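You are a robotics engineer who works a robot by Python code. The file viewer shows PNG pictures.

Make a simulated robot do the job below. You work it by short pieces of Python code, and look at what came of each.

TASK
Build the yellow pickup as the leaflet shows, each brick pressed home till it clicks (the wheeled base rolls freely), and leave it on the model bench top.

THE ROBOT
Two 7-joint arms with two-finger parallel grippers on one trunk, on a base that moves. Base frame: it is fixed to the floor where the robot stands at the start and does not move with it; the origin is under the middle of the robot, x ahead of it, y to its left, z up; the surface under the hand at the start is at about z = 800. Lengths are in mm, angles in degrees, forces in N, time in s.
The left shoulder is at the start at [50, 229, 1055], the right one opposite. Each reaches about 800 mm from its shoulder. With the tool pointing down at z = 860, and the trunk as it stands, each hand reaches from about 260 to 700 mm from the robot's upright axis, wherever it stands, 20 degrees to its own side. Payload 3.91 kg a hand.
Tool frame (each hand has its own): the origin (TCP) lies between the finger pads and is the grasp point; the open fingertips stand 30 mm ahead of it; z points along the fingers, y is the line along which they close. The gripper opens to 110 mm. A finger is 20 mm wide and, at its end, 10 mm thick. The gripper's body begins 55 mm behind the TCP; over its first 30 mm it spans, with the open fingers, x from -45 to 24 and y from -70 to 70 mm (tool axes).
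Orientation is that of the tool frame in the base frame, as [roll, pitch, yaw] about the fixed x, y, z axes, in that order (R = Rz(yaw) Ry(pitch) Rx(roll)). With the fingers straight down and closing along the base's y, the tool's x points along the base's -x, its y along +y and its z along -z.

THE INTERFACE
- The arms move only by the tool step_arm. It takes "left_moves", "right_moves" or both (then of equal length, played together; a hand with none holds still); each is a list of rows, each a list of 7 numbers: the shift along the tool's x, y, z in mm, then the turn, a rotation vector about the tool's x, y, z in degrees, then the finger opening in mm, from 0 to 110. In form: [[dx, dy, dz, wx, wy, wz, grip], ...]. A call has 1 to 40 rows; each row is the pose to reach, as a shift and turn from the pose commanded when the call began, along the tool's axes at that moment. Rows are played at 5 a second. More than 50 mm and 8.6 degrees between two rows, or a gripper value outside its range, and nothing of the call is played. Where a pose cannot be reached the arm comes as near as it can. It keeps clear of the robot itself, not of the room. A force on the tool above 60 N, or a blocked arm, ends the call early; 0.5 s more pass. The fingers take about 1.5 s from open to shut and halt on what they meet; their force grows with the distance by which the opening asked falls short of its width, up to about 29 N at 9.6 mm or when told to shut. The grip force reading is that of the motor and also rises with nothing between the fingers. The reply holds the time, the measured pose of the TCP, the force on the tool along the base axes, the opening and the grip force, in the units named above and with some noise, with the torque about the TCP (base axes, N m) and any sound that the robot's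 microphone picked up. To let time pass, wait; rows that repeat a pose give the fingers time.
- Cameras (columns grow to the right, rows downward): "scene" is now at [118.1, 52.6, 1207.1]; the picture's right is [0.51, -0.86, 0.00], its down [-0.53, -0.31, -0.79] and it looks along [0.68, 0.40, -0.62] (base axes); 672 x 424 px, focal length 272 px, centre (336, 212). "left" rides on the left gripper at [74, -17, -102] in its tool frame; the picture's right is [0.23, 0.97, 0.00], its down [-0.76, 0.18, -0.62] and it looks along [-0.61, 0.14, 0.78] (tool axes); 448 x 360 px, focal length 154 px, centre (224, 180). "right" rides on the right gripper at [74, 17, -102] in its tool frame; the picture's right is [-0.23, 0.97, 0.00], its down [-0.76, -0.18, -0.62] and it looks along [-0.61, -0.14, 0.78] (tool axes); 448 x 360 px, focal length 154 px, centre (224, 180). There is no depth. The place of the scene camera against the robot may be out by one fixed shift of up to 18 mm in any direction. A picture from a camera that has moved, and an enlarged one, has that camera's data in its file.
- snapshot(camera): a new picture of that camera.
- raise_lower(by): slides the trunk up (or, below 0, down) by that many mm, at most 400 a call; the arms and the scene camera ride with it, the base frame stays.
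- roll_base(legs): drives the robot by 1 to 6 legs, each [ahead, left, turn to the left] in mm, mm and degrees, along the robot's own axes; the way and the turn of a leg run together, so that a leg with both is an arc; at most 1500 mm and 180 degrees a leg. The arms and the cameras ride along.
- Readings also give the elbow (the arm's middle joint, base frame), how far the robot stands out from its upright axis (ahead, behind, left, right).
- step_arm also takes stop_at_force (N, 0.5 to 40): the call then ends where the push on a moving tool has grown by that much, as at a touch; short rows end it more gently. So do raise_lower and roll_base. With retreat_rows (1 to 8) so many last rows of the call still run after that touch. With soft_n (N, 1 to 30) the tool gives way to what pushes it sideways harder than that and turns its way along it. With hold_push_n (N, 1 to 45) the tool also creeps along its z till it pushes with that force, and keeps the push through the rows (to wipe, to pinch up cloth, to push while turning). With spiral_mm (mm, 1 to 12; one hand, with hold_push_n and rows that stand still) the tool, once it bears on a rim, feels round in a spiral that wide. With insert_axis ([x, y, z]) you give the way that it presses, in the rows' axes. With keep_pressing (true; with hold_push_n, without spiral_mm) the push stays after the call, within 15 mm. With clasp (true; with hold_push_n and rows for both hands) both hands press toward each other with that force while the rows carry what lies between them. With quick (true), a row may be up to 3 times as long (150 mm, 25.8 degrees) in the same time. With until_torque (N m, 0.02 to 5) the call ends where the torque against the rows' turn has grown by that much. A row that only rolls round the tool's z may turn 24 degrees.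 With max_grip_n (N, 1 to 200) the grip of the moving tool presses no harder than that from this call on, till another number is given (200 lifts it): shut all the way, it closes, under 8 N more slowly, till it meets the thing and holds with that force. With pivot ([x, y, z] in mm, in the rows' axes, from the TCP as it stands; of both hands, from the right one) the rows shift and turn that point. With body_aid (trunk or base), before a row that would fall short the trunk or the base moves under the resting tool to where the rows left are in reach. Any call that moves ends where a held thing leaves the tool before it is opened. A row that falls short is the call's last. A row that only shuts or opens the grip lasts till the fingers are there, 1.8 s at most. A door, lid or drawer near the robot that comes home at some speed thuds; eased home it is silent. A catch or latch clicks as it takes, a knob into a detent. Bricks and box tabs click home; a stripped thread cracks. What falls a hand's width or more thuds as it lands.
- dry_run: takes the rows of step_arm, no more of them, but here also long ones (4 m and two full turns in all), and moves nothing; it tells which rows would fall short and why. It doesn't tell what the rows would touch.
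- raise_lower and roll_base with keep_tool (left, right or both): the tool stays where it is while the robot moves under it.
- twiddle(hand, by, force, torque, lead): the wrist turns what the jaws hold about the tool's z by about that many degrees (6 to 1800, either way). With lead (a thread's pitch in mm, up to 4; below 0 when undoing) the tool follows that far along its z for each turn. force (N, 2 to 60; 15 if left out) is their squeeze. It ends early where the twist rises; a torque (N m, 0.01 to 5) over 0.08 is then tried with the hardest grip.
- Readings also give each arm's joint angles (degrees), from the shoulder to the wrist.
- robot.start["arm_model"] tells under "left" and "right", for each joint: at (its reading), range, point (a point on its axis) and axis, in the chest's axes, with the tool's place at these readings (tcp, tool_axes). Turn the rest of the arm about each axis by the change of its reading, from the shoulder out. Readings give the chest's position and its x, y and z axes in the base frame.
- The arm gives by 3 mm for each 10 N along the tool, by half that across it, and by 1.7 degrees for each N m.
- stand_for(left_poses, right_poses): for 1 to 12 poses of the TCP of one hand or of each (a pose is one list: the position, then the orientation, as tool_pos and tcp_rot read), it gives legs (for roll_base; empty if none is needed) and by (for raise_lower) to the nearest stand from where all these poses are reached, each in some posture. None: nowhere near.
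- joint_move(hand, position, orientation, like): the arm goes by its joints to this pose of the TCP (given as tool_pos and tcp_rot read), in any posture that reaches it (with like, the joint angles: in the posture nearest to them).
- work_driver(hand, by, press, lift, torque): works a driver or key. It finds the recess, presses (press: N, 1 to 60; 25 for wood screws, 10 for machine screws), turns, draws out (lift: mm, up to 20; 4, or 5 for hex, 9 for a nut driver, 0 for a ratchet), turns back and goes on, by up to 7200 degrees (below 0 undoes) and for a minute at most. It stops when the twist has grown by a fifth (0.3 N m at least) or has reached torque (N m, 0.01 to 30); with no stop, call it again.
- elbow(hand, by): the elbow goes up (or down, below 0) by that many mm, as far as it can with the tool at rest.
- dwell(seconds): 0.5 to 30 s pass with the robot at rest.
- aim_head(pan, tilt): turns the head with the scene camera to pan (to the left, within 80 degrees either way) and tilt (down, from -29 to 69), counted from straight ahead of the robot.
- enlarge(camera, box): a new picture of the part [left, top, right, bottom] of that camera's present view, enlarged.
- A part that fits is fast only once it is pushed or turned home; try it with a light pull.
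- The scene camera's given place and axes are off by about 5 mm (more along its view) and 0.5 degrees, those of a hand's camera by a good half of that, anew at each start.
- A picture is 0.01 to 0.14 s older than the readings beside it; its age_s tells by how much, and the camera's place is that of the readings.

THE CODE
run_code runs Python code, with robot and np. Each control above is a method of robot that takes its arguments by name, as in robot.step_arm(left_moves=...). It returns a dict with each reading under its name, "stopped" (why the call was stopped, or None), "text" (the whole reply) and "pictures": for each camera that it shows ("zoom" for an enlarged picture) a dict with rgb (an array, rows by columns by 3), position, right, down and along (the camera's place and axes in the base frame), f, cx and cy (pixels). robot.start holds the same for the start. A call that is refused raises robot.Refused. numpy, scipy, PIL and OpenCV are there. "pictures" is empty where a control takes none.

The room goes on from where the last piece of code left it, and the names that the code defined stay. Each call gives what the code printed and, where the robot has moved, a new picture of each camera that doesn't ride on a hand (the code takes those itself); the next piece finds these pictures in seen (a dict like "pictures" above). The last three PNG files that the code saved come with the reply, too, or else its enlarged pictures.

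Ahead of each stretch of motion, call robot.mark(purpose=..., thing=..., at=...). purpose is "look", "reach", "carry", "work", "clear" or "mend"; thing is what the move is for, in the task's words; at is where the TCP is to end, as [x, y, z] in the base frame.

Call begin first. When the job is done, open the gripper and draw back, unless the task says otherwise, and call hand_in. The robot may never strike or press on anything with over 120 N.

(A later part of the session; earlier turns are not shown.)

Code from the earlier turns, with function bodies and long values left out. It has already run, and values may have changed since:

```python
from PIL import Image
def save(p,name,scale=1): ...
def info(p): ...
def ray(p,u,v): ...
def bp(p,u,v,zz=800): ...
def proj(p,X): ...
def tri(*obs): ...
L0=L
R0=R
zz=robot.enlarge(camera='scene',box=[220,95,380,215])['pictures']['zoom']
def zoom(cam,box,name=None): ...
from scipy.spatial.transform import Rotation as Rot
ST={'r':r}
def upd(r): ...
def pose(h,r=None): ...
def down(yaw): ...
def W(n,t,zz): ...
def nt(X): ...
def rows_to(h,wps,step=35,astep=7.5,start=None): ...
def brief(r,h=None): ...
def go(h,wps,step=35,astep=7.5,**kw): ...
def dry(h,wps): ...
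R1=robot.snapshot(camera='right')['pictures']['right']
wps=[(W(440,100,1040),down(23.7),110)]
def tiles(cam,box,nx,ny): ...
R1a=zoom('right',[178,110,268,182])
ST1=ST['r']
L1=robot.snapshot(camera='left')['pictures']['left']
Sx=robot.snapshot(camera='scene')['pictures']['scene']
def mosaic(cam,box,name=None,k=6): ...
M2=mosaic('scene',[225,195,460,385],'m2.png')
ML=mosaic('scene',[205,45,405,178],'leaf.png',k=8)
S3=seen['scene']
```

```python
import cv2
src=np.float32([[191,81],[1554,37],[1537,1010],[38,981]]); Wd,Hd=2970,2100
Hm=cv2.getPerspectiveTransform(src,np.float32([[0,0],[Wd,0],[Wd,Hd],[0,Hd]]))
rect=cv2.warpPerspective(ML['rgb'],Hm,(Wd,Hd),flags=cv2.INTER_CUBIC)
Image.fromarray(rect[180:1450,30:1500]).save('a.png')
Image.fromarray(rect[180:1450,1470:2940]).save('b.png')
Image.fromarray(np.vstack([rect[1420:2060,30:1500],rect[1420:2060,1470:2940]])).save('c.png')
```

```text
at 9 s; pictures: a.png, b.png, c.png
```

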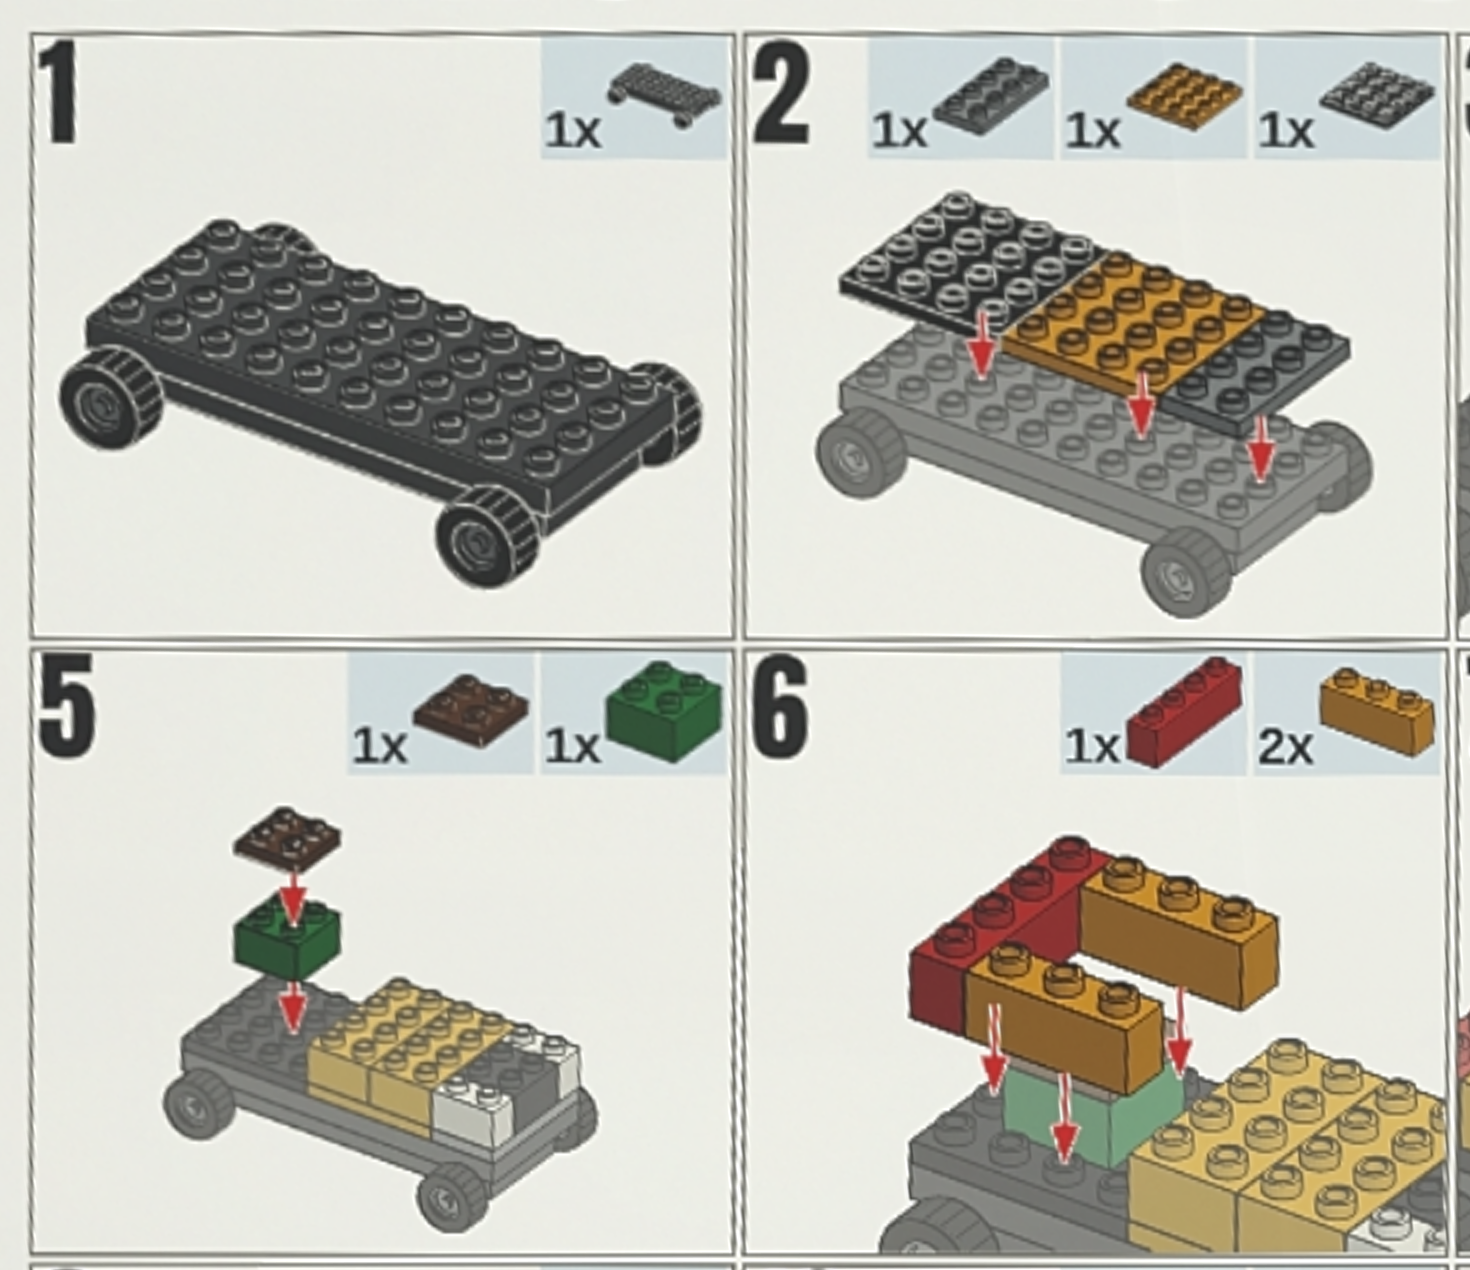

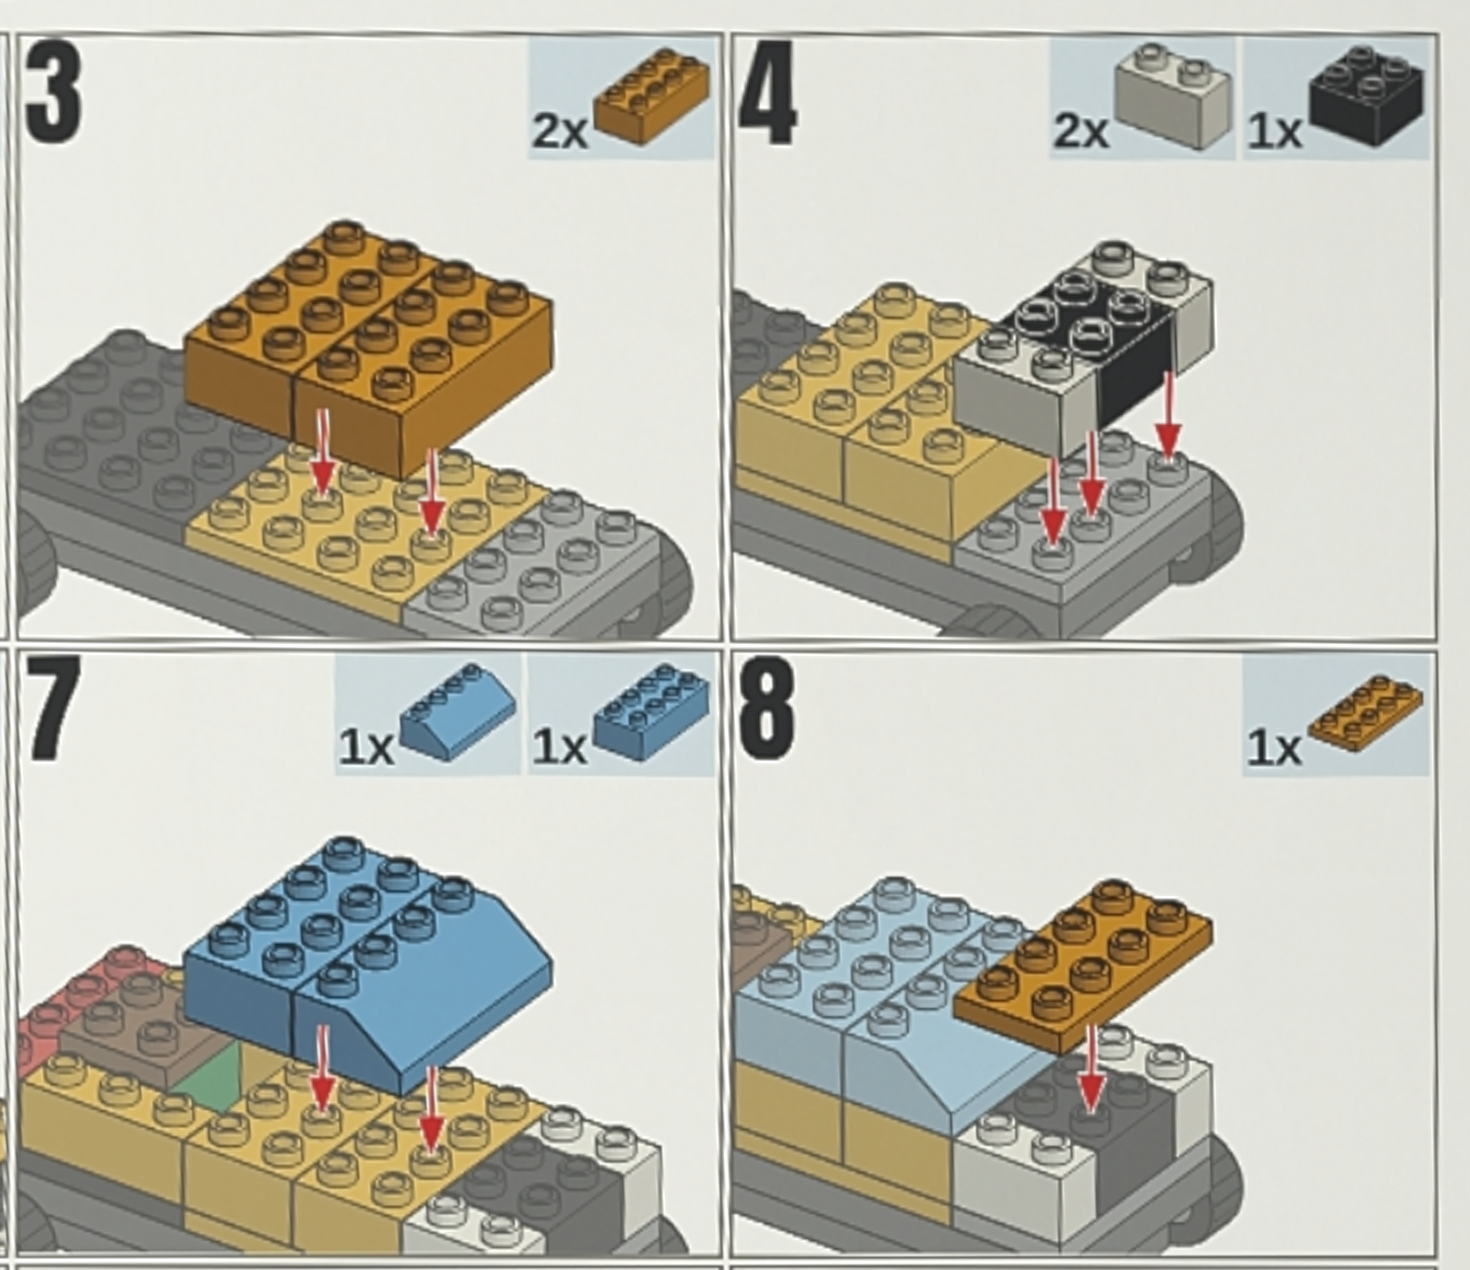

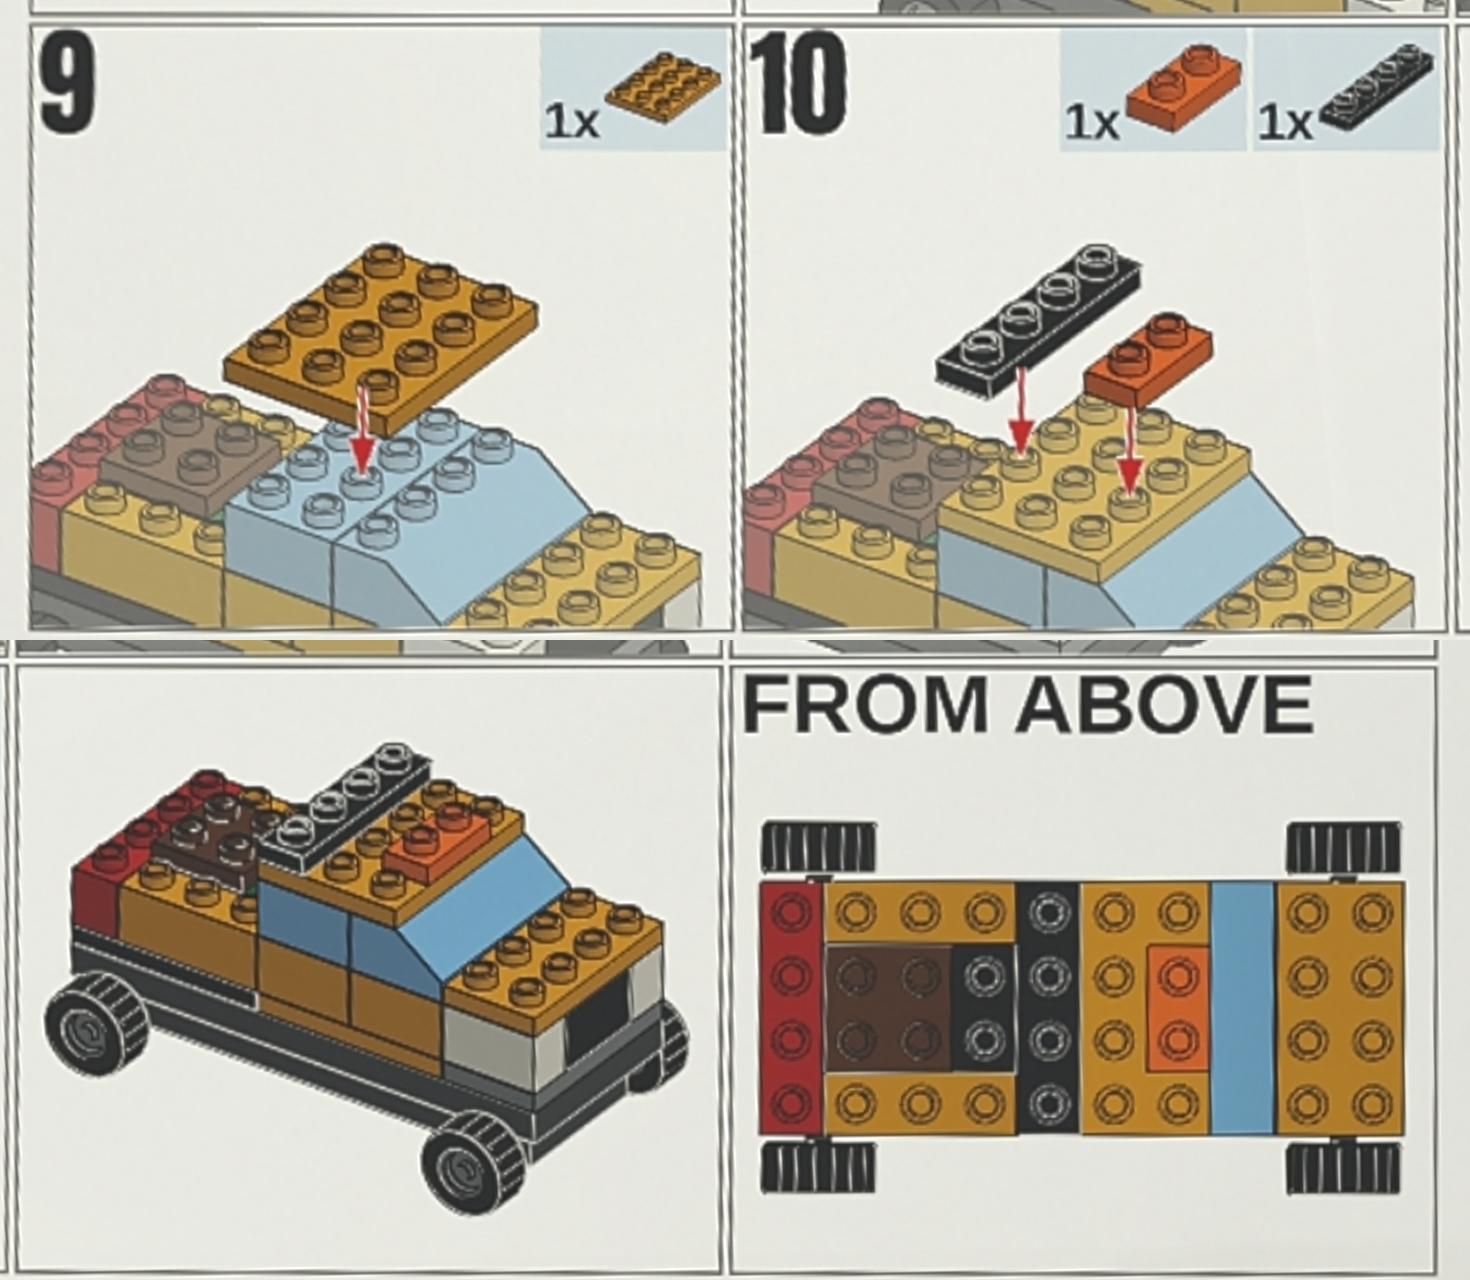

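```python
np.set_printoptions(precision=2,suppress=True,linewidth=150)
def camR(p): 
    M=np.array([p['right'],p['down'],p['along']],float).T
    return Rot.from_matrix(M)
def rel(p,r,h):
    t,Rr=pose(h,r)
    return Rr.inv().apply(np.array(p['position'])-t),np.degrees((Rr.inv()*camR(p)).as_rotvec())
print(rel(R0,robot.start,'right'),rel(R1,ST1,'right'))
print(rel(L0,robot.start,'left'),rel(L1,ST1,'left'))
for i in range(4):
    r=robot.snapshot(camera='right'); 
    print(list(r.keys())[:6], r['pictures']['right']['position'],r['pictures']['right']['along'], r.get('right_tool_pos'),r.get('right_tcp_rot'))
R2=r['pictures']['right']; print(rel(R2,ST['r'],'right'))
print(r['text'])
save(R2,'r.png',2)
M3=mosaic('scene',[255,255,485,424],'m3.png')
```

```text
(array([  71.2,   16.7, -102.8]), array([-27.44, -34.49,  98.81])) (array([  73.06,   16.75, -103.03]), array([-27.24, -34.52,  98.75]))
(array([  73.31,  -16.77, -101.67]), array([-32.51, -25.91,  73.83])) (array([  74.42,  -17.02, -101.9 ]), array([-32.55, -25.83,  73.69]))
['stopped', 'text', 'taken', 'pictures'] [ 286.4  253.1 1143.3] [ 0.61  0.11 -0.78] None None
['stopped', 'text', 'taken', 'pictures'] [ 286.4  253.1 1143.3] [ 0.61  0.11 -0.78] None None
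['stopped', 'text', 'taken', 'pictures'] [ 286.4  253.1 1143.3] [ 0.61  0.11 -0.78] None None
['stopped', 'text', 'taken', 'pictures'] [ 286.4  253.1 1143.3] [ 0.61  0.11 -0.78] None None
(array([  73.4 ,   14.5 , -102.03]), array([-27.33, -34.49,  98.73]))
taken
at 9 s; pictures: r.png, m3.png
```

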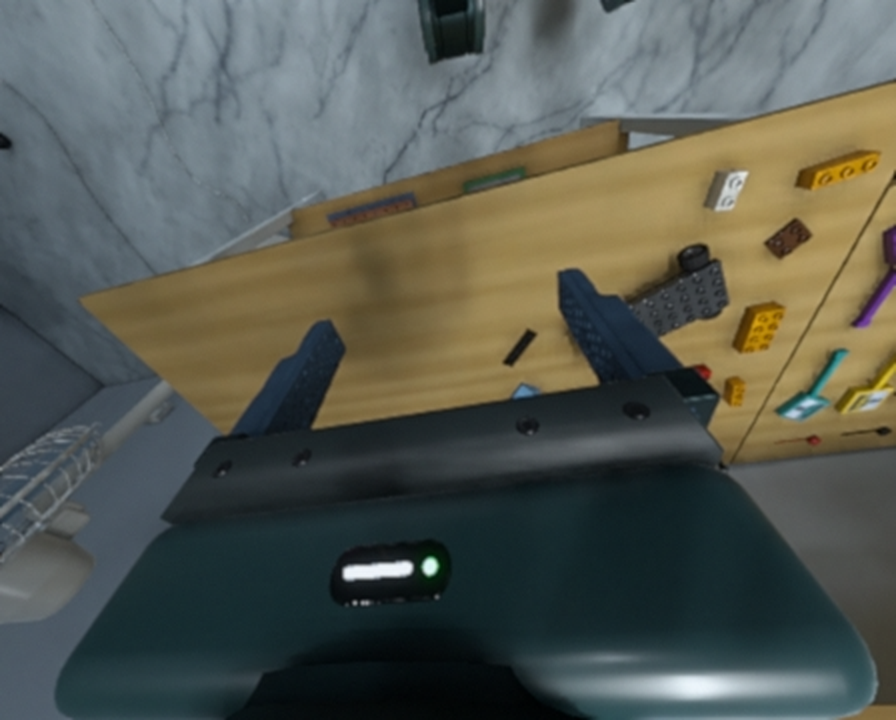

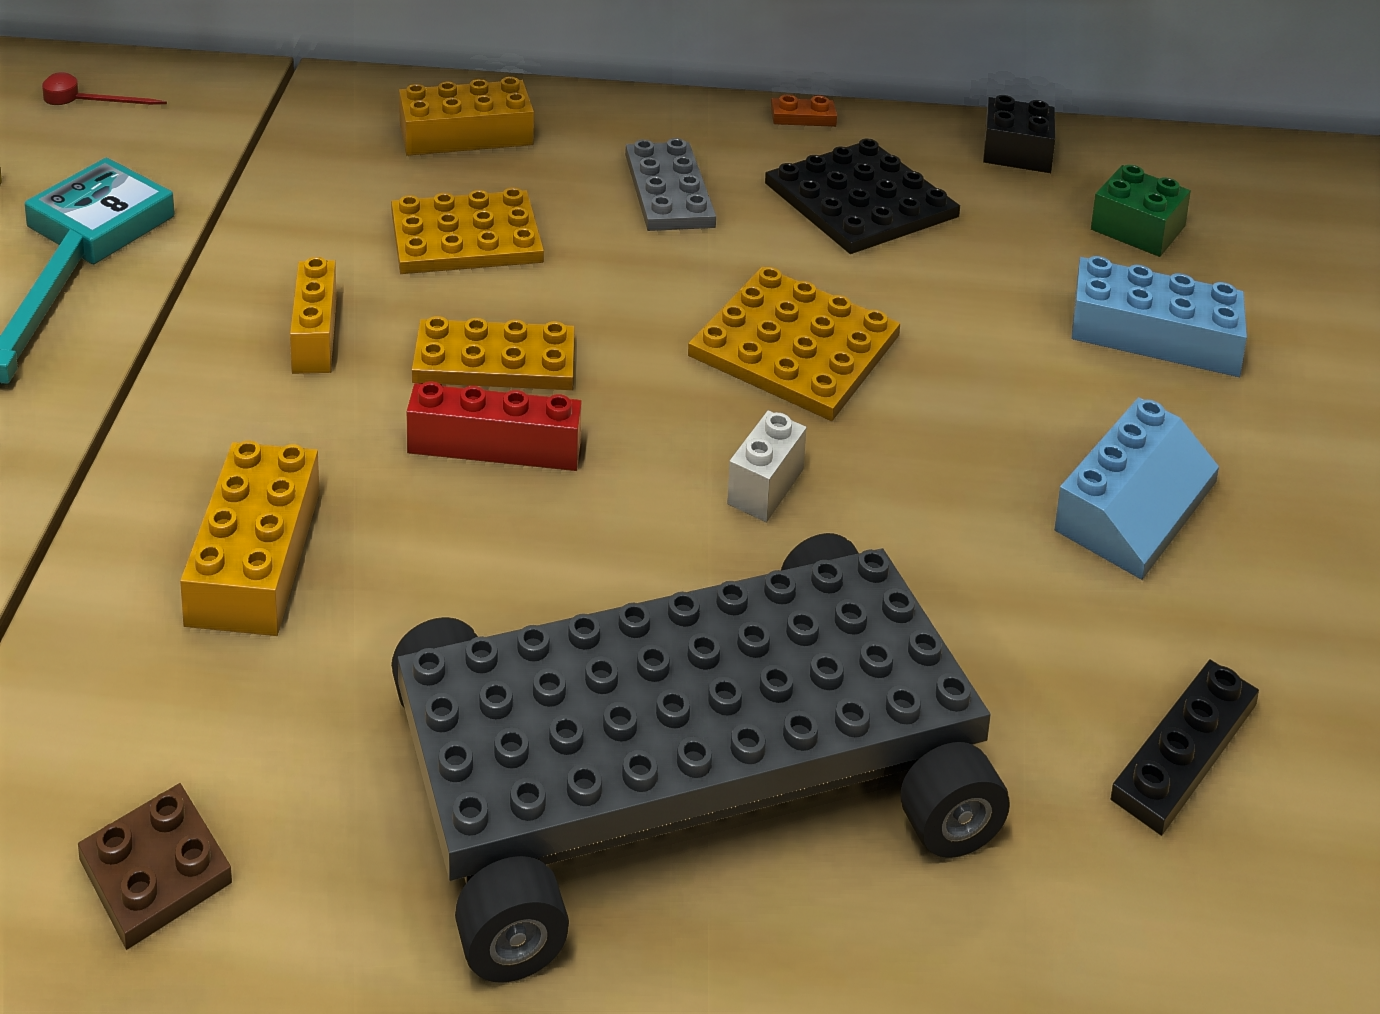

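```python
from scipy.optimize import least_squares
from scipy import ndimage as ndi
PITCH=16.0; RS=4.8; RI=3.2; HS=3.6; GAP=0.1
def model(nx,ny,H,studs=None,bottom=True,slope=False):
    """points, tangents in brick frame (origin: middle of underside)"""
    a,b=nx*PITCH/2-GAP,ny*PITCH/2-GAP
    P=[];Tn=[];K=[]
    def seg(p,q,k):
        p=np.array(p,float);q=np.array(q,float);Ln=np.linalg.norm(q-p);n=max(2,int(Ln/1.5))
        for s in np.linspace(1/Ln,1-1/Ln,n): P.append(p+(q-p)*s);Tn.append((q-p)/Ln);K.append(k)
    at=0.0 if slope else a
    c=[(-a,-b),(at,-b),(at,b),(-a,b)]; cb=[(-a,-b),(a,-b),(a,b),(-a,b)]
    for i in range(4):
        seg((*c[i],H),(*c[(i+1)%4],H),0)
        if bottom:
            seg((*cb[i],0),(*cb[(i+1)%4],0),1)
            hh=3.4 if (slope and cb[i][0]>0) else H
            seg((*cb[i],0),(*cb[i],hh),2)
    if slope:
        seg((0,-b,H),(a,-b,3.4),0);seg((0,b,H),(a,b,3.4),0);seg((a,-b,3.4),(a,b,3.4),0)
    S=[((i-(nx-1)/2)*PITCH,(j-(ny-1)/2)*PITCH) for i in range(1 if slope else nx) for j in range(ny)] if studs is None else studs
    for (x,y) in S:
        for t in np.arange(0,2*np.pi,np.pi/8):
            for rr,hh,k in ((RS,H+HS,3),(RI,H+HS,4),(RS,H,5)):
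                P.append((x+rr*np.cos(t),y+rr*np.sin(t),hh));Tn.append((-np.sin(t),np.cos(t),0));K.append(k)
    return dict(P=np.array(P),T=np.array(Tn),K=np.array(K),a=a,b=b,at=at,H=H,S=np.array(S),nx=nx,ny=ny,slope=slope)
def hitbox(P,o,lo,hi):
    D=o-P; D=np.where(np.abs(D)<1e-9,1e-9,D)
    t1=(np.array(lo)-P)/D;t2=(np.array(hi)-P)/D
    tn=np.minimum(t1,t2).max(1);tf=np.maximum(t1,t2).min(1)
    return (tn<tf)&(tf>0)&(tn<1)
def hidden(m,P,o,e=0.05):
    """P, o in m's frame"""
    h=hitbox(P,o,(-m['a']+e,-m['b']+e,e),(m['at']-e,m['b']-e,m['H']-e))
    if m['slope']:
        for k in range(8): h|=hitbox(P,o,(-1,-m['b']+e,e),(m['a']*(k+1)/8-e,m['b']-e,m['H']-(m['H']-3.4)*(k+1)/8-e))
    D=o-P
    for (x,y) in m['S']:
        px=P[:,0]-x;py=P[:,1]-y
        A=D[:,0]**2+D[:,1]**2+1e-12;B=px*D[:,0]+py*D[:,1];C=px*px+py*py-(RS-e)**2
        dd=B*B-A*C;ok=dd>0;sq=np.sqrt(np.maximum(dd,0))
        z1=(m['H']-P[:,2])/D[:,2];z2=(m['H']+HS-e-P[:,2])/D[:,2]
        tn=np.maximum((-B-sq)/A,np.minimum(z1,z2));tf=np.minimum((-B+sq)/A,np.maximum(z1,z2))
        h|=ok&(tn<tf)&(tf>0)
    return h
def XR(x):  # x,y,z,yaw,(rx,ry)
    Rr=Rot.from_euler('z',x[3],degrees=True)
    if len(x)>4: Rr=Rr*Rot.from_rotvec(np.radians([x[4],x[5],0]))
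    return np.array(x[:3],float),Rr
def grads(p,sig):
    key='_g%.1f'%sig
    if key not in p:
        a=np.sqrt(np.asarray(p['rgb'],np.float32)+4)*16
        a=cv2.GaussianBlur(a,(0,0),sig)
        p[key]=a
    return p[key]
def samp(a,uv):
    return cv2.remap(a,(uv[...,0]-.5).astype(np.float32),(uv[...,1]-.5).astype(np.float32),cv2.INTER_LINEAR,borderMode=cv2.BORDER_REPLICATE)
def visible(p,m,x,occ=None,kinds=None):
    t,Rr=XR(x); o=Rr.inv().apply(np.array(p['position'])-t)
    v=~hidden(m,m['P'],o)
    if kinds is not None: v&=np.isin(m['K'],kinds)
    Pw=Rr.apply(m['P'])+t
    if occ is not None: v&=~occ(p,Pw)
    uv=proj(p,Pw);hh,ww=np.asarray(p['rgb']).shape[:2]
    v&=(uv[:,0]>4)&(uv[:,0]<ww-4)&(uv[:,1]>4)&(uv[:,1]<hh-4)&((Pw-np.array(p['position']))@np.array(p['along'])>10)
    return v
def match(p,m,x,rng,occ=None,kinds=None,sig=0.9):
    v=visible(p,m,x,occ,kinds); t,Rr=XR(x)
    if v.sum()==0: return np.array([],int),np.zeros((0,2)),np.zeros((0,2)),np.zeros(0),1
    Pw=Rr.apply(m['P'][v])+t; uv=proj(p,Pw); tn=proj(p,Pw+0.1*Rr.apply(m['T'][v]))-uv
    tn/=np.linalg.norm(tn,axis=1)[:,None]+1e-9; n=np.stack([-tn[:,1],tn[:,0]],1)
    sc=p['f']/np.mean((Pw-np.array(p['position']))@np.array(p['along']))
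    rp=max(1.5,rng*sc); s=np.arange(-rp-1,rp+1.01,0.25)
    prof=samp(grads(p,sig),uv[:,None,:]+n[:,None,:]*s[None,:,None])
    g=np.linalg.norm(prof[:,4:]-prof[:,:-4],axis=2); s2=s[2:-2]
    ismax=np.zeros_like(g,bool); ismax[:,1:-1]=(g[:,1:-1]>=g[:,:-2])&(g[:,1:-1]>=g[:,2:])
    sco=g*ismax*np.exp(-0.5*(s2/rp)**2*1.5)
    k=sco.argmax(1); gm=sco.max(1); ok=gm>2.0
    idx=np.nonzero(v)[0]
    return idx[ok],(uv+n*s2[k][:,None])[ok],n[ok],np.minimum(gm[ok],12)/12,sc
def fit(ps,m,x0,free=(0,1,3),rngs=(1.5,1.0,0.7,0.5,0.4),occ=None,kinds=None,verbose=True):
    if isinstance(ps,dict): ps=[ps]
    x=np.array(x0,float); free=list(free)
    for rng in rngs:
        Ms=[match(p,m,x,rng,occ,kinds) for p in ps]
        def res(y):
            xx=x.copy();xx[free]=y;t,Rr=XR(xx)
            return np.concatenate([((proj(p,Rr.apply(m['P'][i])+t)-uv)*n).sum(1)*np.sqrt(w)/sc for p,(i,uv,n,w,sc) in zip(ps,Ms) if len(i)])
        o=least_squares(res,x[free],loss='cauchy',f_scale=rng*0.4,diff_step=None,x_scale=1.0); x[free]=o.x
    if verbose: print('fit',np.round(x,2),'n',len(o.fun),'med %.3f'%np.median(np.abs(o.fun)))
    return x
def overlay(p,items,name,k=1,occ=None,crop=None,gamma=1.0):
    a=np.asarray(p['rgb']).astype(np.uint8)
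    if gamma!=1: a=(255*(a/255.)**gamma).astype(np.uint8)
    a=cv2.resize(a,None,fx=k,fy=k,interpolation=cv2.INTER_CUBIC).copy()
    for m,x in items:
        v=visible(p,m,x,occ);t,Rr=XR(x)
        if v.sum()==0: continue
        for u,w in proj(p,Rr.apply(m['P'][v])+t)*k-.5:
            cv2.circle(a,(int(u*16),int(w*16)),12,(0,255,0) if True else 0,-1,cv2.LINE_AA,4)
    if crop is not None: a=a[int(crop[1]*k):int(crop[3]*k),int(crop[0]*k):int(crop[2]*k)]
    if name: Image.fromarray(a).save(name)
    return a
def pnp(p,Pm,uv,x0,free=(0,1,2,3)):
    x=np.array(x0,float);free=list(free)
    def res(y):
        xx=x.copy();xx[free]=y;t,Rr=XR(xx);return (proj(p,Rr.apply(Pm)+t)-np.array(uv)).ravel()
    o=least_squares(res,x[free]);x[free]=o.x;return x,np.abs(o.fun).max()
MB=model(10,4,12.8,bottom=False)   # origin 12.8 under the base's top face
Pc=np.array([[-72,24,12.8+HS],[72,24,12.8+HS],[72,-24,12.8+HS],[-72,-24,12.8+HS]])
# +x toward the robot's right
xb2,e=pnp(M2,Pc,[(537,591),(950,489),(1020,591),(577,706)],[400,500,840,-40,0,0],range(6));print(xb2,e)
xb1,e=pnp(R1a,Pc,[(337,173),(121,313),(62,254),(283,95)],[400,500,840,-40,0,0],range(6));print(xb1,e)
xb3,e=pnp(M3,Pc,[(428,664),(873,563),(953,688),(470,809)],[400,500,840,-40,0,0],range(6));print(xb3,e)
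xb2=fit(M2,MB,xb2,range(6));xb1=fit(R1a,MB,xb1,range(6));xb3=fit(M3,MB,xb3,range(6))
overlay(M3,[(MB,xb3)],'a.png',2,crop=(380,520,1020,900)); overlay(R1a,[(MB,xb1)],'b.png',3)
```

```text
[428.85 520.81 831.14 -43.29   0.67  -0.71] 0.9302492813740741
[432.59 521.03 814.03 -42.71   1.89  -0.33] 0.39647260164986164
[427.18 521.61 831.39 -43.07   0.17  -0.07] 0.17185292371539163
fit [428.42 520.54 832.06 -43.05   0.63  -0.15] n 1846 med 0.160
fit [432.04 520.62 816.53 -42.53  -0.23   0.17] n 1804 med 0.190
fit [427.51 521.6  831.66 -43.07   0.66  -0.02] n 1834 med 0.152
at 9 s; pictures: a.png, b.png
```

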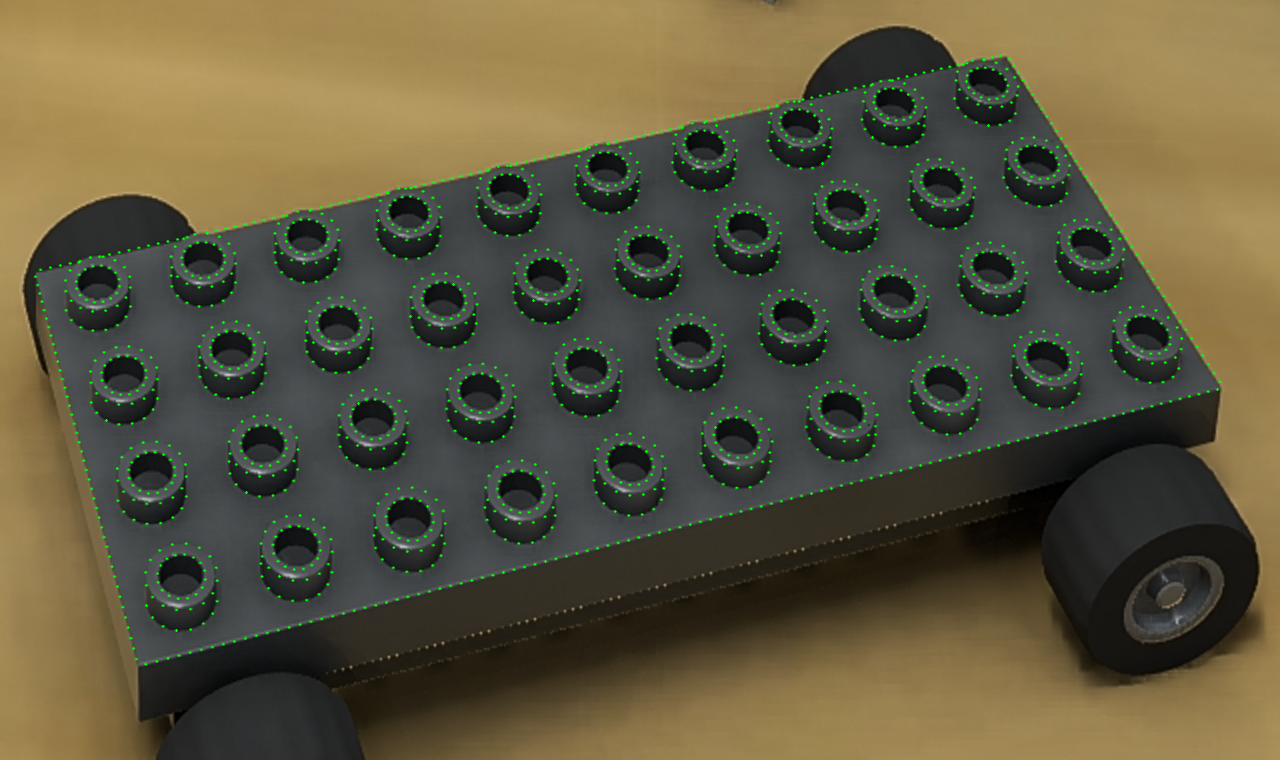

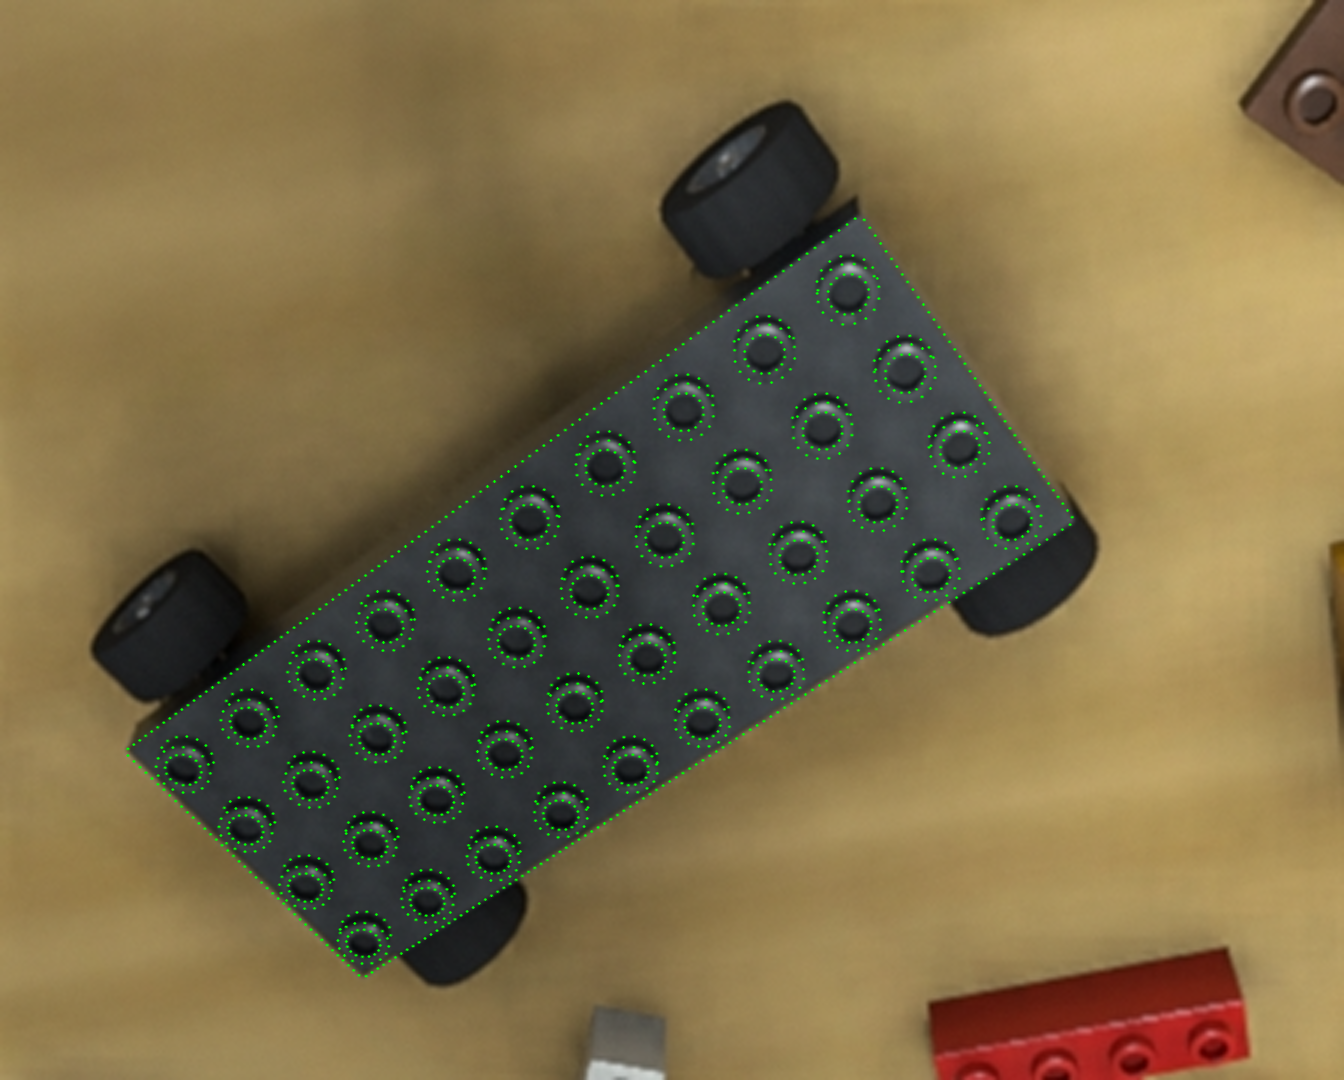

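```python
def shapefit(ps,nx,ny,H,x,free,bottom=True):
    global RS,RI,HS,GAP
    m=model(nx,ny,H,bottom=bottom); x=np.array(x,float)
    q=np.array([RS,RI,HS,GAP,H]); keep=(RS,RI,HS,GAP)
    for rng in (0.7,0.5,0.4):
        RS,RI,HS,GAP=q[:4]; m=model(nx,ny,q[4],bottom=bottom); n0=len(m['P'])
        Ms=[match(p,m,x,rng) for p in ps]
        J=[]
        for k in range(5):
            qq=q.copy();qq[k]+=1e-4;RS,RI,HS,GAP=qq[:4];J.append((model(nx,ny,qq[4],bottom=bottom)['P']-m['P'])/1e-4)
        J=np.array(J)
        def res(y):
            xx=x.copy();xx[list(free)]=y[5:];t,Rr=XR(xx);P=m['P']+np.tensordot(y[:5],J,1)
            return np.concatenate([((proj(p,Rr.apply(P[i])+t)-uv)*n).sum(1)*np.sqrt(w)/sc for p,(i,uv,n,w,sc) in zip(ps,Ms)]+[0.05*y[:5]])
        o=least_squares(res,np.r_[np.zeros(5),x[list(free)]],loss='cauchy',f_scale=.2);q+=o.x[:5];x[list(free)]=o.x[5:]
    RS,RI,HS,GAP=keep
    print('RS,RI,HS,GAP,H',q,'x',x,np.median(np.abs(o.fun)))
shapefit([M3],10,4,12.8,xb3,range(6),False); shapefit([M2],10,4,12.8,xb2,range(6),False); shapefit([R1a],10,4,12.8,xb1,range(6),False)
HB,HP=19.2,6.4
DEF=dict(
 y13a=(3,1,HB,[(111,917),(233,913)]), wa=(2,1,HB,[(518,997),(537,941)]),
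 brown=(2,2,HP,[(276,783),(324,752),(298,718),(249,746)]),
 y24a=(4,2,HB,[(373,511),(403,421),(360,419),(327,510)]),
 y13b=(3,1,HB,[(416,297),(421,254)]), red=(4,1,HB,[(535,362),(657,368)]),
 yp24=(4,2,HP,[(537,328),(653,329),(654,305),(540,305)]),
 yp34=(4,3,HP,[(517,234),(622,226),(612,187),(511,197)]),
 y24b=(4,2,HB,[(518,107),(613,99),(609,85),(515,93)]),
 grey=(4,2,HP,[(789,187),(771,137),(739,139),(756,189)]),
 orange=(2,1,HP,[(880,95),(911,95)]),
 k44=(4,4,HP,[(941,201),(1022,176),(957,132),(880,156)]),
 k22=(2,2,HB,[(1087,103),(1121,105),(1122,90),(1089,88)]),
 green=(2,2,HB,[(1194,163),(1228,173),(1241,158),(1208,148)]),
 blue=(4,2,HB,[(1169,251),(1287,270),(1288,249),(1172,230)]),
 slope=(2,4,HB,[(1155,414),(1213,353)]),
 y44=(4,4,HP,[(806,305),(909,343),(959,286),(859,250)]),
 wb=(2,1,HB,[(847,400),(866,377)]), k14=(4,1,HP,[(1196,657),(1266,576)]))
def corners(name):
    nx,ny,H,uv=DEF[name];a=(nx-1)*8;b=(ny-1)*8
    if name=='slope': return np.array([[-8,-24,H+HS],[-8,24,H+HS]])
    return np.array([[-a,-b,H+HS],[a,-b,H+HS],[a,b,H+HS],[-a,b,H+HS]])[:len(uv)]
for nme in ['y13a','y24a','brown','y44','blue','red','yp24']:
    nx,ny,H,uv=DEF[nme];c=bp(M2,*np.mean(uv,0),830);d=bp(M2,*uv[1],830)-bp(M2,*uv[0],830)
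    x,e=pnp(M2,corners(nme),uv,[c[0],c[1],812,np.degrees(np.arctan2(d[1],d[0]))]);print(nme,x,e)
    x=fit(M2,model(nx,ny,H),x,(0,1,2,3)); shapefit([M2],nx,ny,H,x,(0,1,2,3))
```

```text
RS,RI,HS,GAP,H [ 4.6   2.92  4.15  0.25 12.81] x [427.54 521.63 831.34 -43.15   0.72  -0.14] 0.06909925918346312
RS,RI,HS,GAP,H [ 4.58  2.9   4.16  0.23 12.8 ] x [428.49 520.61 831.65 -43.16   0.66  -0.28] 0.0761061045578154
RS,RI,HS,GAP,H [ 4.61  2.86  4.1   0.24 12.8 ] x [431.9  520.76 816.49 -42.49   0.22   0.22] 0.1252235722511484
y13a [260.21 617.76 808.78 -59.19] 1.1368683772161603e-13
fit [261.98 619.74 805.34 -59.71] n 271 med 0.147
RS,RI,HS,GAP,H [ 4.61  2.96  4.28  0.29 18.44] x [259.55 616.58 810.94 -60.12] 0.063795380187457
y24a [420.01 676.93 818.15  24.78] 0.6725762707212652
fit [426.98 683.11 810.54  24.99] n 527 med 0.185
RS,RI,HS,GAP,H [ 4.48  2.85  4.2   0.59 18.39] x [419.84 676.66 818.92  25.03] 0.09003553865454827
brown [314.34 624.18 824.99 -21.22] 1.1407149731426216
fit [325.03 635.75 807.2  -22.14] n 294 med 0.117
RS,RI,HS,GAP,H [4.6  2.92 4.13 0.29 5.82] x [320.93 631.3  814.28 -22.06] 0.07156316608158675
y44 [620.49 561.85 819.22 -94.84] 1.5298026015590835
fit [627.19 564.03 814.71 -95.07] n 895 med 0.215
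RS,RI,HS,GAP,H [4.47 2.79 4.25 0.44 5.97] x [622.75 562.44 818.02 -95.13] 0.1081841818584236
blue [708.03 439.59 817.32 -79.69] 1.173716833429296
fit [713.65 440.09 814.12 -80.24] n 523 med 0.205
RS,RI,HS,GAP,H [ 4.64  2.82  4.3   0.18 18.84] x [712.15 439.9  814.93 -80.23] 0.10799938058977529
red [515.93 640.14 810.89 -65.85] 1.1368683772161603e-13
fit [515.17 639.54 811.95 -66.38] n 329 med 0.173
RS,RI,HS,GAP,H [ 4.76  2.83  3.74  0.57 19.19] x [509.48 636.07 816.94 -66.55] 0.09730868556169148
yp24 [552.97 662.42 815.88 -61.81] 0.8071095219236213
fit [558.07 665.58 811.8  -62.19] n 504 med 0.222
RS,RI,HS,GAP,H [4.5  2.81 4.32 0.36 5.94] x [554.03 663.13 815.21 -62.21] 0.10979263116595905
at 9 s; pictures: none, as the robot has not moved
```

```python
RS,RI,HS,GAP=4.62,2.9,4.25,0.22
MB=model(10,4,12.8,bottom=False)
MOD={k:model(v[0],v[1],v[2],slope=(k=='slope')) for k,v in DEF.items()}
xb2=fit(M2,MB,xb2,range(6),rngs=(.7,.5,.4));xb1=fit(R1a,MB,xb1,range(6),rngs=(.7,.5,.4));xb3=fit(M3,MB,xb3,range(6),rngs=(.7,.5,.4))
def xform(p,Rr,t):
    q={k:v for k,v in p.items()}
    q['position']=Rr.apply(np.array(p['position'],float))+t
    for k in ('right','down','along'): q[k]=Rr.apply(np.array(p[k],float))
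    return q
def align(p,xfrom,xto):
    t1,Ra=XR(xfrom);t2,Rb=XR(xto);Rr=Rb*Ra.inv();return xform(p,Rr,t2-Rr.apply(t1))
xB=np.array([xb1[0],xb1[1],xb1[2],-42.7])
M2c=align(M2,xb2,xB);M3c=align(M3,xb3,xB)
print(M2c['position']-np.array(M2['position']),M3c['position']-np.array(M3['position']))
POS={}
for nme,(nx,ny,H,uv) in DEF.items():
    c=bp(M2c,*np.mean(uv,0),800+H);d=bp(M2c,*uv[1],830)-bp(M2c,*uv[0],830)
    yaw=np.degrees(np.arctan2(d[1],d[0]))-(90 if nme=='slope' else 0)
    x,e=pnp(M2c,corners(nme),uv,[c[0],c[1],799,yaw],(0,1,3))
    x=fit(M2c,MOD[nme],x,(0,1,3),verbose=False); x2=fit(M2c,MOD[nme],x,(0,1,2,3),rngs=(.7,.5,.4,.4),verbose=False)
    POS[nme]=x; print(nme,x,'n,t',nt(x[:3])[:2],'yaw rel',round(x[3]-23.7,1),'| free z',round(x2[2],1))
print('base',nt(xB[:3]),xB[3]-23.7)
overlay(M2c,[(MOD[k],POS[k]) for k in POS],'a.png',1)
```

```text
fit [428.6  520.65 831.5  -43.19   0.64  -0.32] n 1842 med 0.077
fit [432.04 520.77 816.19 -42.51   0.25   0.13] n 1800 med 0.126
fit [427.65 521.67 831.16 -43.18   0.71  -0.17] n 1835 med 0.071
[  9.39  -1.09 -10.53] [ 10.01  -0.88 -10.28]
y13a [261.08 613.76 799.   -59.85] n,t [485.76 457.06] yaw rel -83.5 | free z 794.4
wa [294.13 524.44 799.    16.31] n,t [480.12 361.99] yaw rel -7.4 | free z 795.1
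brown [323.43 630.58 799.   -21.66] n,t [549.61 447.39] yaw rel -45.4 | free z 795.3
y24a [424.87 679.47 799.    25.45] n,t [662.15 451.39] yaw rel 1.7 | free z 794.4
y13b [528.47 733.94 799.    34.5 ] n,t [778.9  459.63] yaw rel 10.8 | free z 792.1
red [512.7  637.44 799.   -66.16] n,t [725.68 377.6 ] yaw rel -89.9 | free z 796.1
yp24 [554.43 663.25 799.   -61.44] n,t [774.27 384.46] yaw rel -85.1 | free z 795.7
yp34 [618.58 718.29 799.   -50.26] n,t [855.13 409.08] yaw rel -74.0 | free z 795.3
y24b [691.56 765.32 799.   -48.97] n,t [940.86 422.8 ] yaw rel -72.7 | free z 795.9
grey [700.73 657.2  799.    36.55] n,t [905.79 320.11] yaw rel 12.8 | free z 796.3
orange [796.39 628.08 799.   -62.19] n,t [981.67 255.  ] yaw rel -85.9 | free z 793.5
k44 [741.27 577.95 799.   -30.96] n,t [911.06 231.26] yaw rel -54.7 | free z 795.2
k22 [822.75 526.97 799.   -76.32] n,t [965.18 151.82] yaw rel -100.0 | free z 793.1
green [786.75 463.4  799.   -99.13] n,t [906.66 108.08] yaw rel -122.8 | free z 792.8
blue [712.19 441.92 799.   -79.55] n,t [829.76 118.38] yaw rel -103.2 | free z 796.1
slope [ 610.14  428.34  799.   -102.29] n,t [730.86 146.97] yaw rel -126.0 | free z 796.0
y44 [627.04 564.68 799.   -94.72] n,t [801.13 265.02] yaw rel -118.4 | free z 795.6
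wb [548.33 543.98 799.    -2.45] n,t [720.73 277.71] yaw rel -26.2 | free z 794.9
k14 [515.26 395.52 799.   -14.88] n,t [630.78 155.05] yaw rel -38.6 | free z 793.8
base [604.92 303.19 816.19] -66.4
at 9 s; pictures: a.png
```

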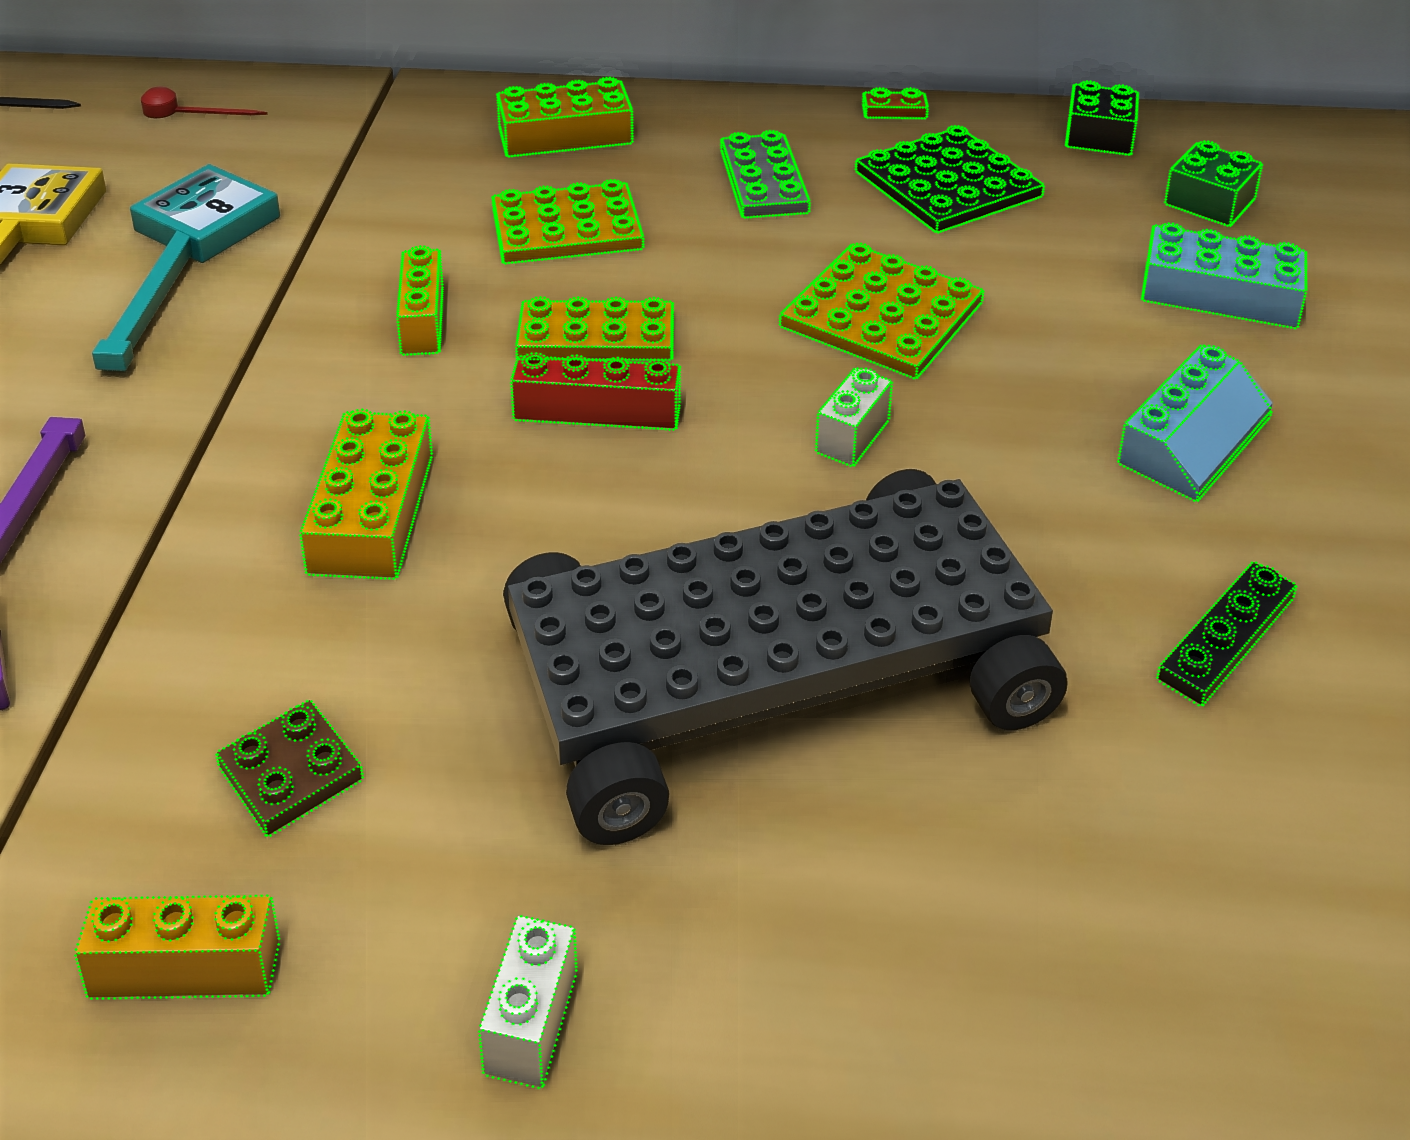

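```python
off=np.array([9.5,-1,-10.5])
X,e=tri((zz,498,378),(ML,1537,1010));print('leaflet corner',nt(X+off),e)
X2,e=tri((zz,556,45),(ML,1554,37));print('leaflet top corner',nt(X2+off),e)
for zt in (X[2]-5,X[2]-10):
    a=bp(S3,420,176,zt);print('shelf front top edge',nt(a+off), nt(bp(S3,600,179,zt)+off))
print('wall',nt(bp(M2c,395,70,795)),nt(bp(M2c,1400,110,795)),nt(bp(M2c,900,90,795)))
# lower shelf corners
print('low L',[ (nt(x[0]),x[1]) for x in [tri((L0,578/2,141/2),(R2,622/2,122/2))]])
print('low R',[ (nt(x[0]),x[1]) for x in [tri((L0,259/2,208/2),(R2,292/2,209/2),(R0,403/2,229/2))]])
print('top corner R',[ (nt(x[0]),x[1]) for x in [tri((L0,24/2,291/2),(R2,80/2,298/2),(R0,334/2,321/2))]])
for nme in ['orange','k22','y24b','k44']:
    p=POS[nme][:3].copy();p[2]=828
    for h in ('left','right'):
        try: print(nme,h,robot.stand_for(**{h+'_poses':[[*p.tolist(),180,0,180+23.7]]})['text'])
        except Exception as ex: print(ex)
a=zoom('right',[150,0,374,90],'a.png'); 
L2=robot.snapshot(camera='left')['pictures']['left']; save(L2,'l.png',2)
zoom('scene',[380,120,672,304],'b.png');
```

```text
leaflet corner [ 817.48  259.3  1149.66] [np.float64(0.0), np.float64(0.0)]
leaflet top corner [ 965.28  260.67 1413.14] [np.float64(0.4), np.float64(0.4)]
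shelf front top edge [ 792.71  215.71 1144.66] [ 804.68 -116.12 1144.66]
shelf front top edge [ 823.55  210.67 1139.66] [ 836.17 -139.34 1139.66]
wall [1009.79  528.56  795.  ] [1014.37  -10.9   795.  ] [1012.26  251.08  795.  ]
low L [(array([464.42, 499.65, 253.78]), [np.float64(3.7), np.float64(3.7)])]
low R [(array([ 459.75, -322.76,  277.63]), [np.float64(7.3), np.float64(3.1), np.float64(7.5)])]
top corner R [(array([ 425.65, -329.86,  822.62]), [np.float64(1.9), np.float64(3.3), np.float64(1.5)])]
orange left legs: None
by: None
orange right legs: None
by: None
k22 left legs: None
by: None
k22 right legs: None
by: None
y24b left legs: [[150.0, 450.0, 0.0], [0.0, 0.0, -90.0]]
by: 0.0
y24b right legs: [[150.0, 450.0, 0.0], [0.0, 0.0, 60.0]]
by: 0.0
k44 left legs: None
by: None
k44 right legs: None
by: None
at 9 s; pictures: scene, a.png, l.png, b.png
```

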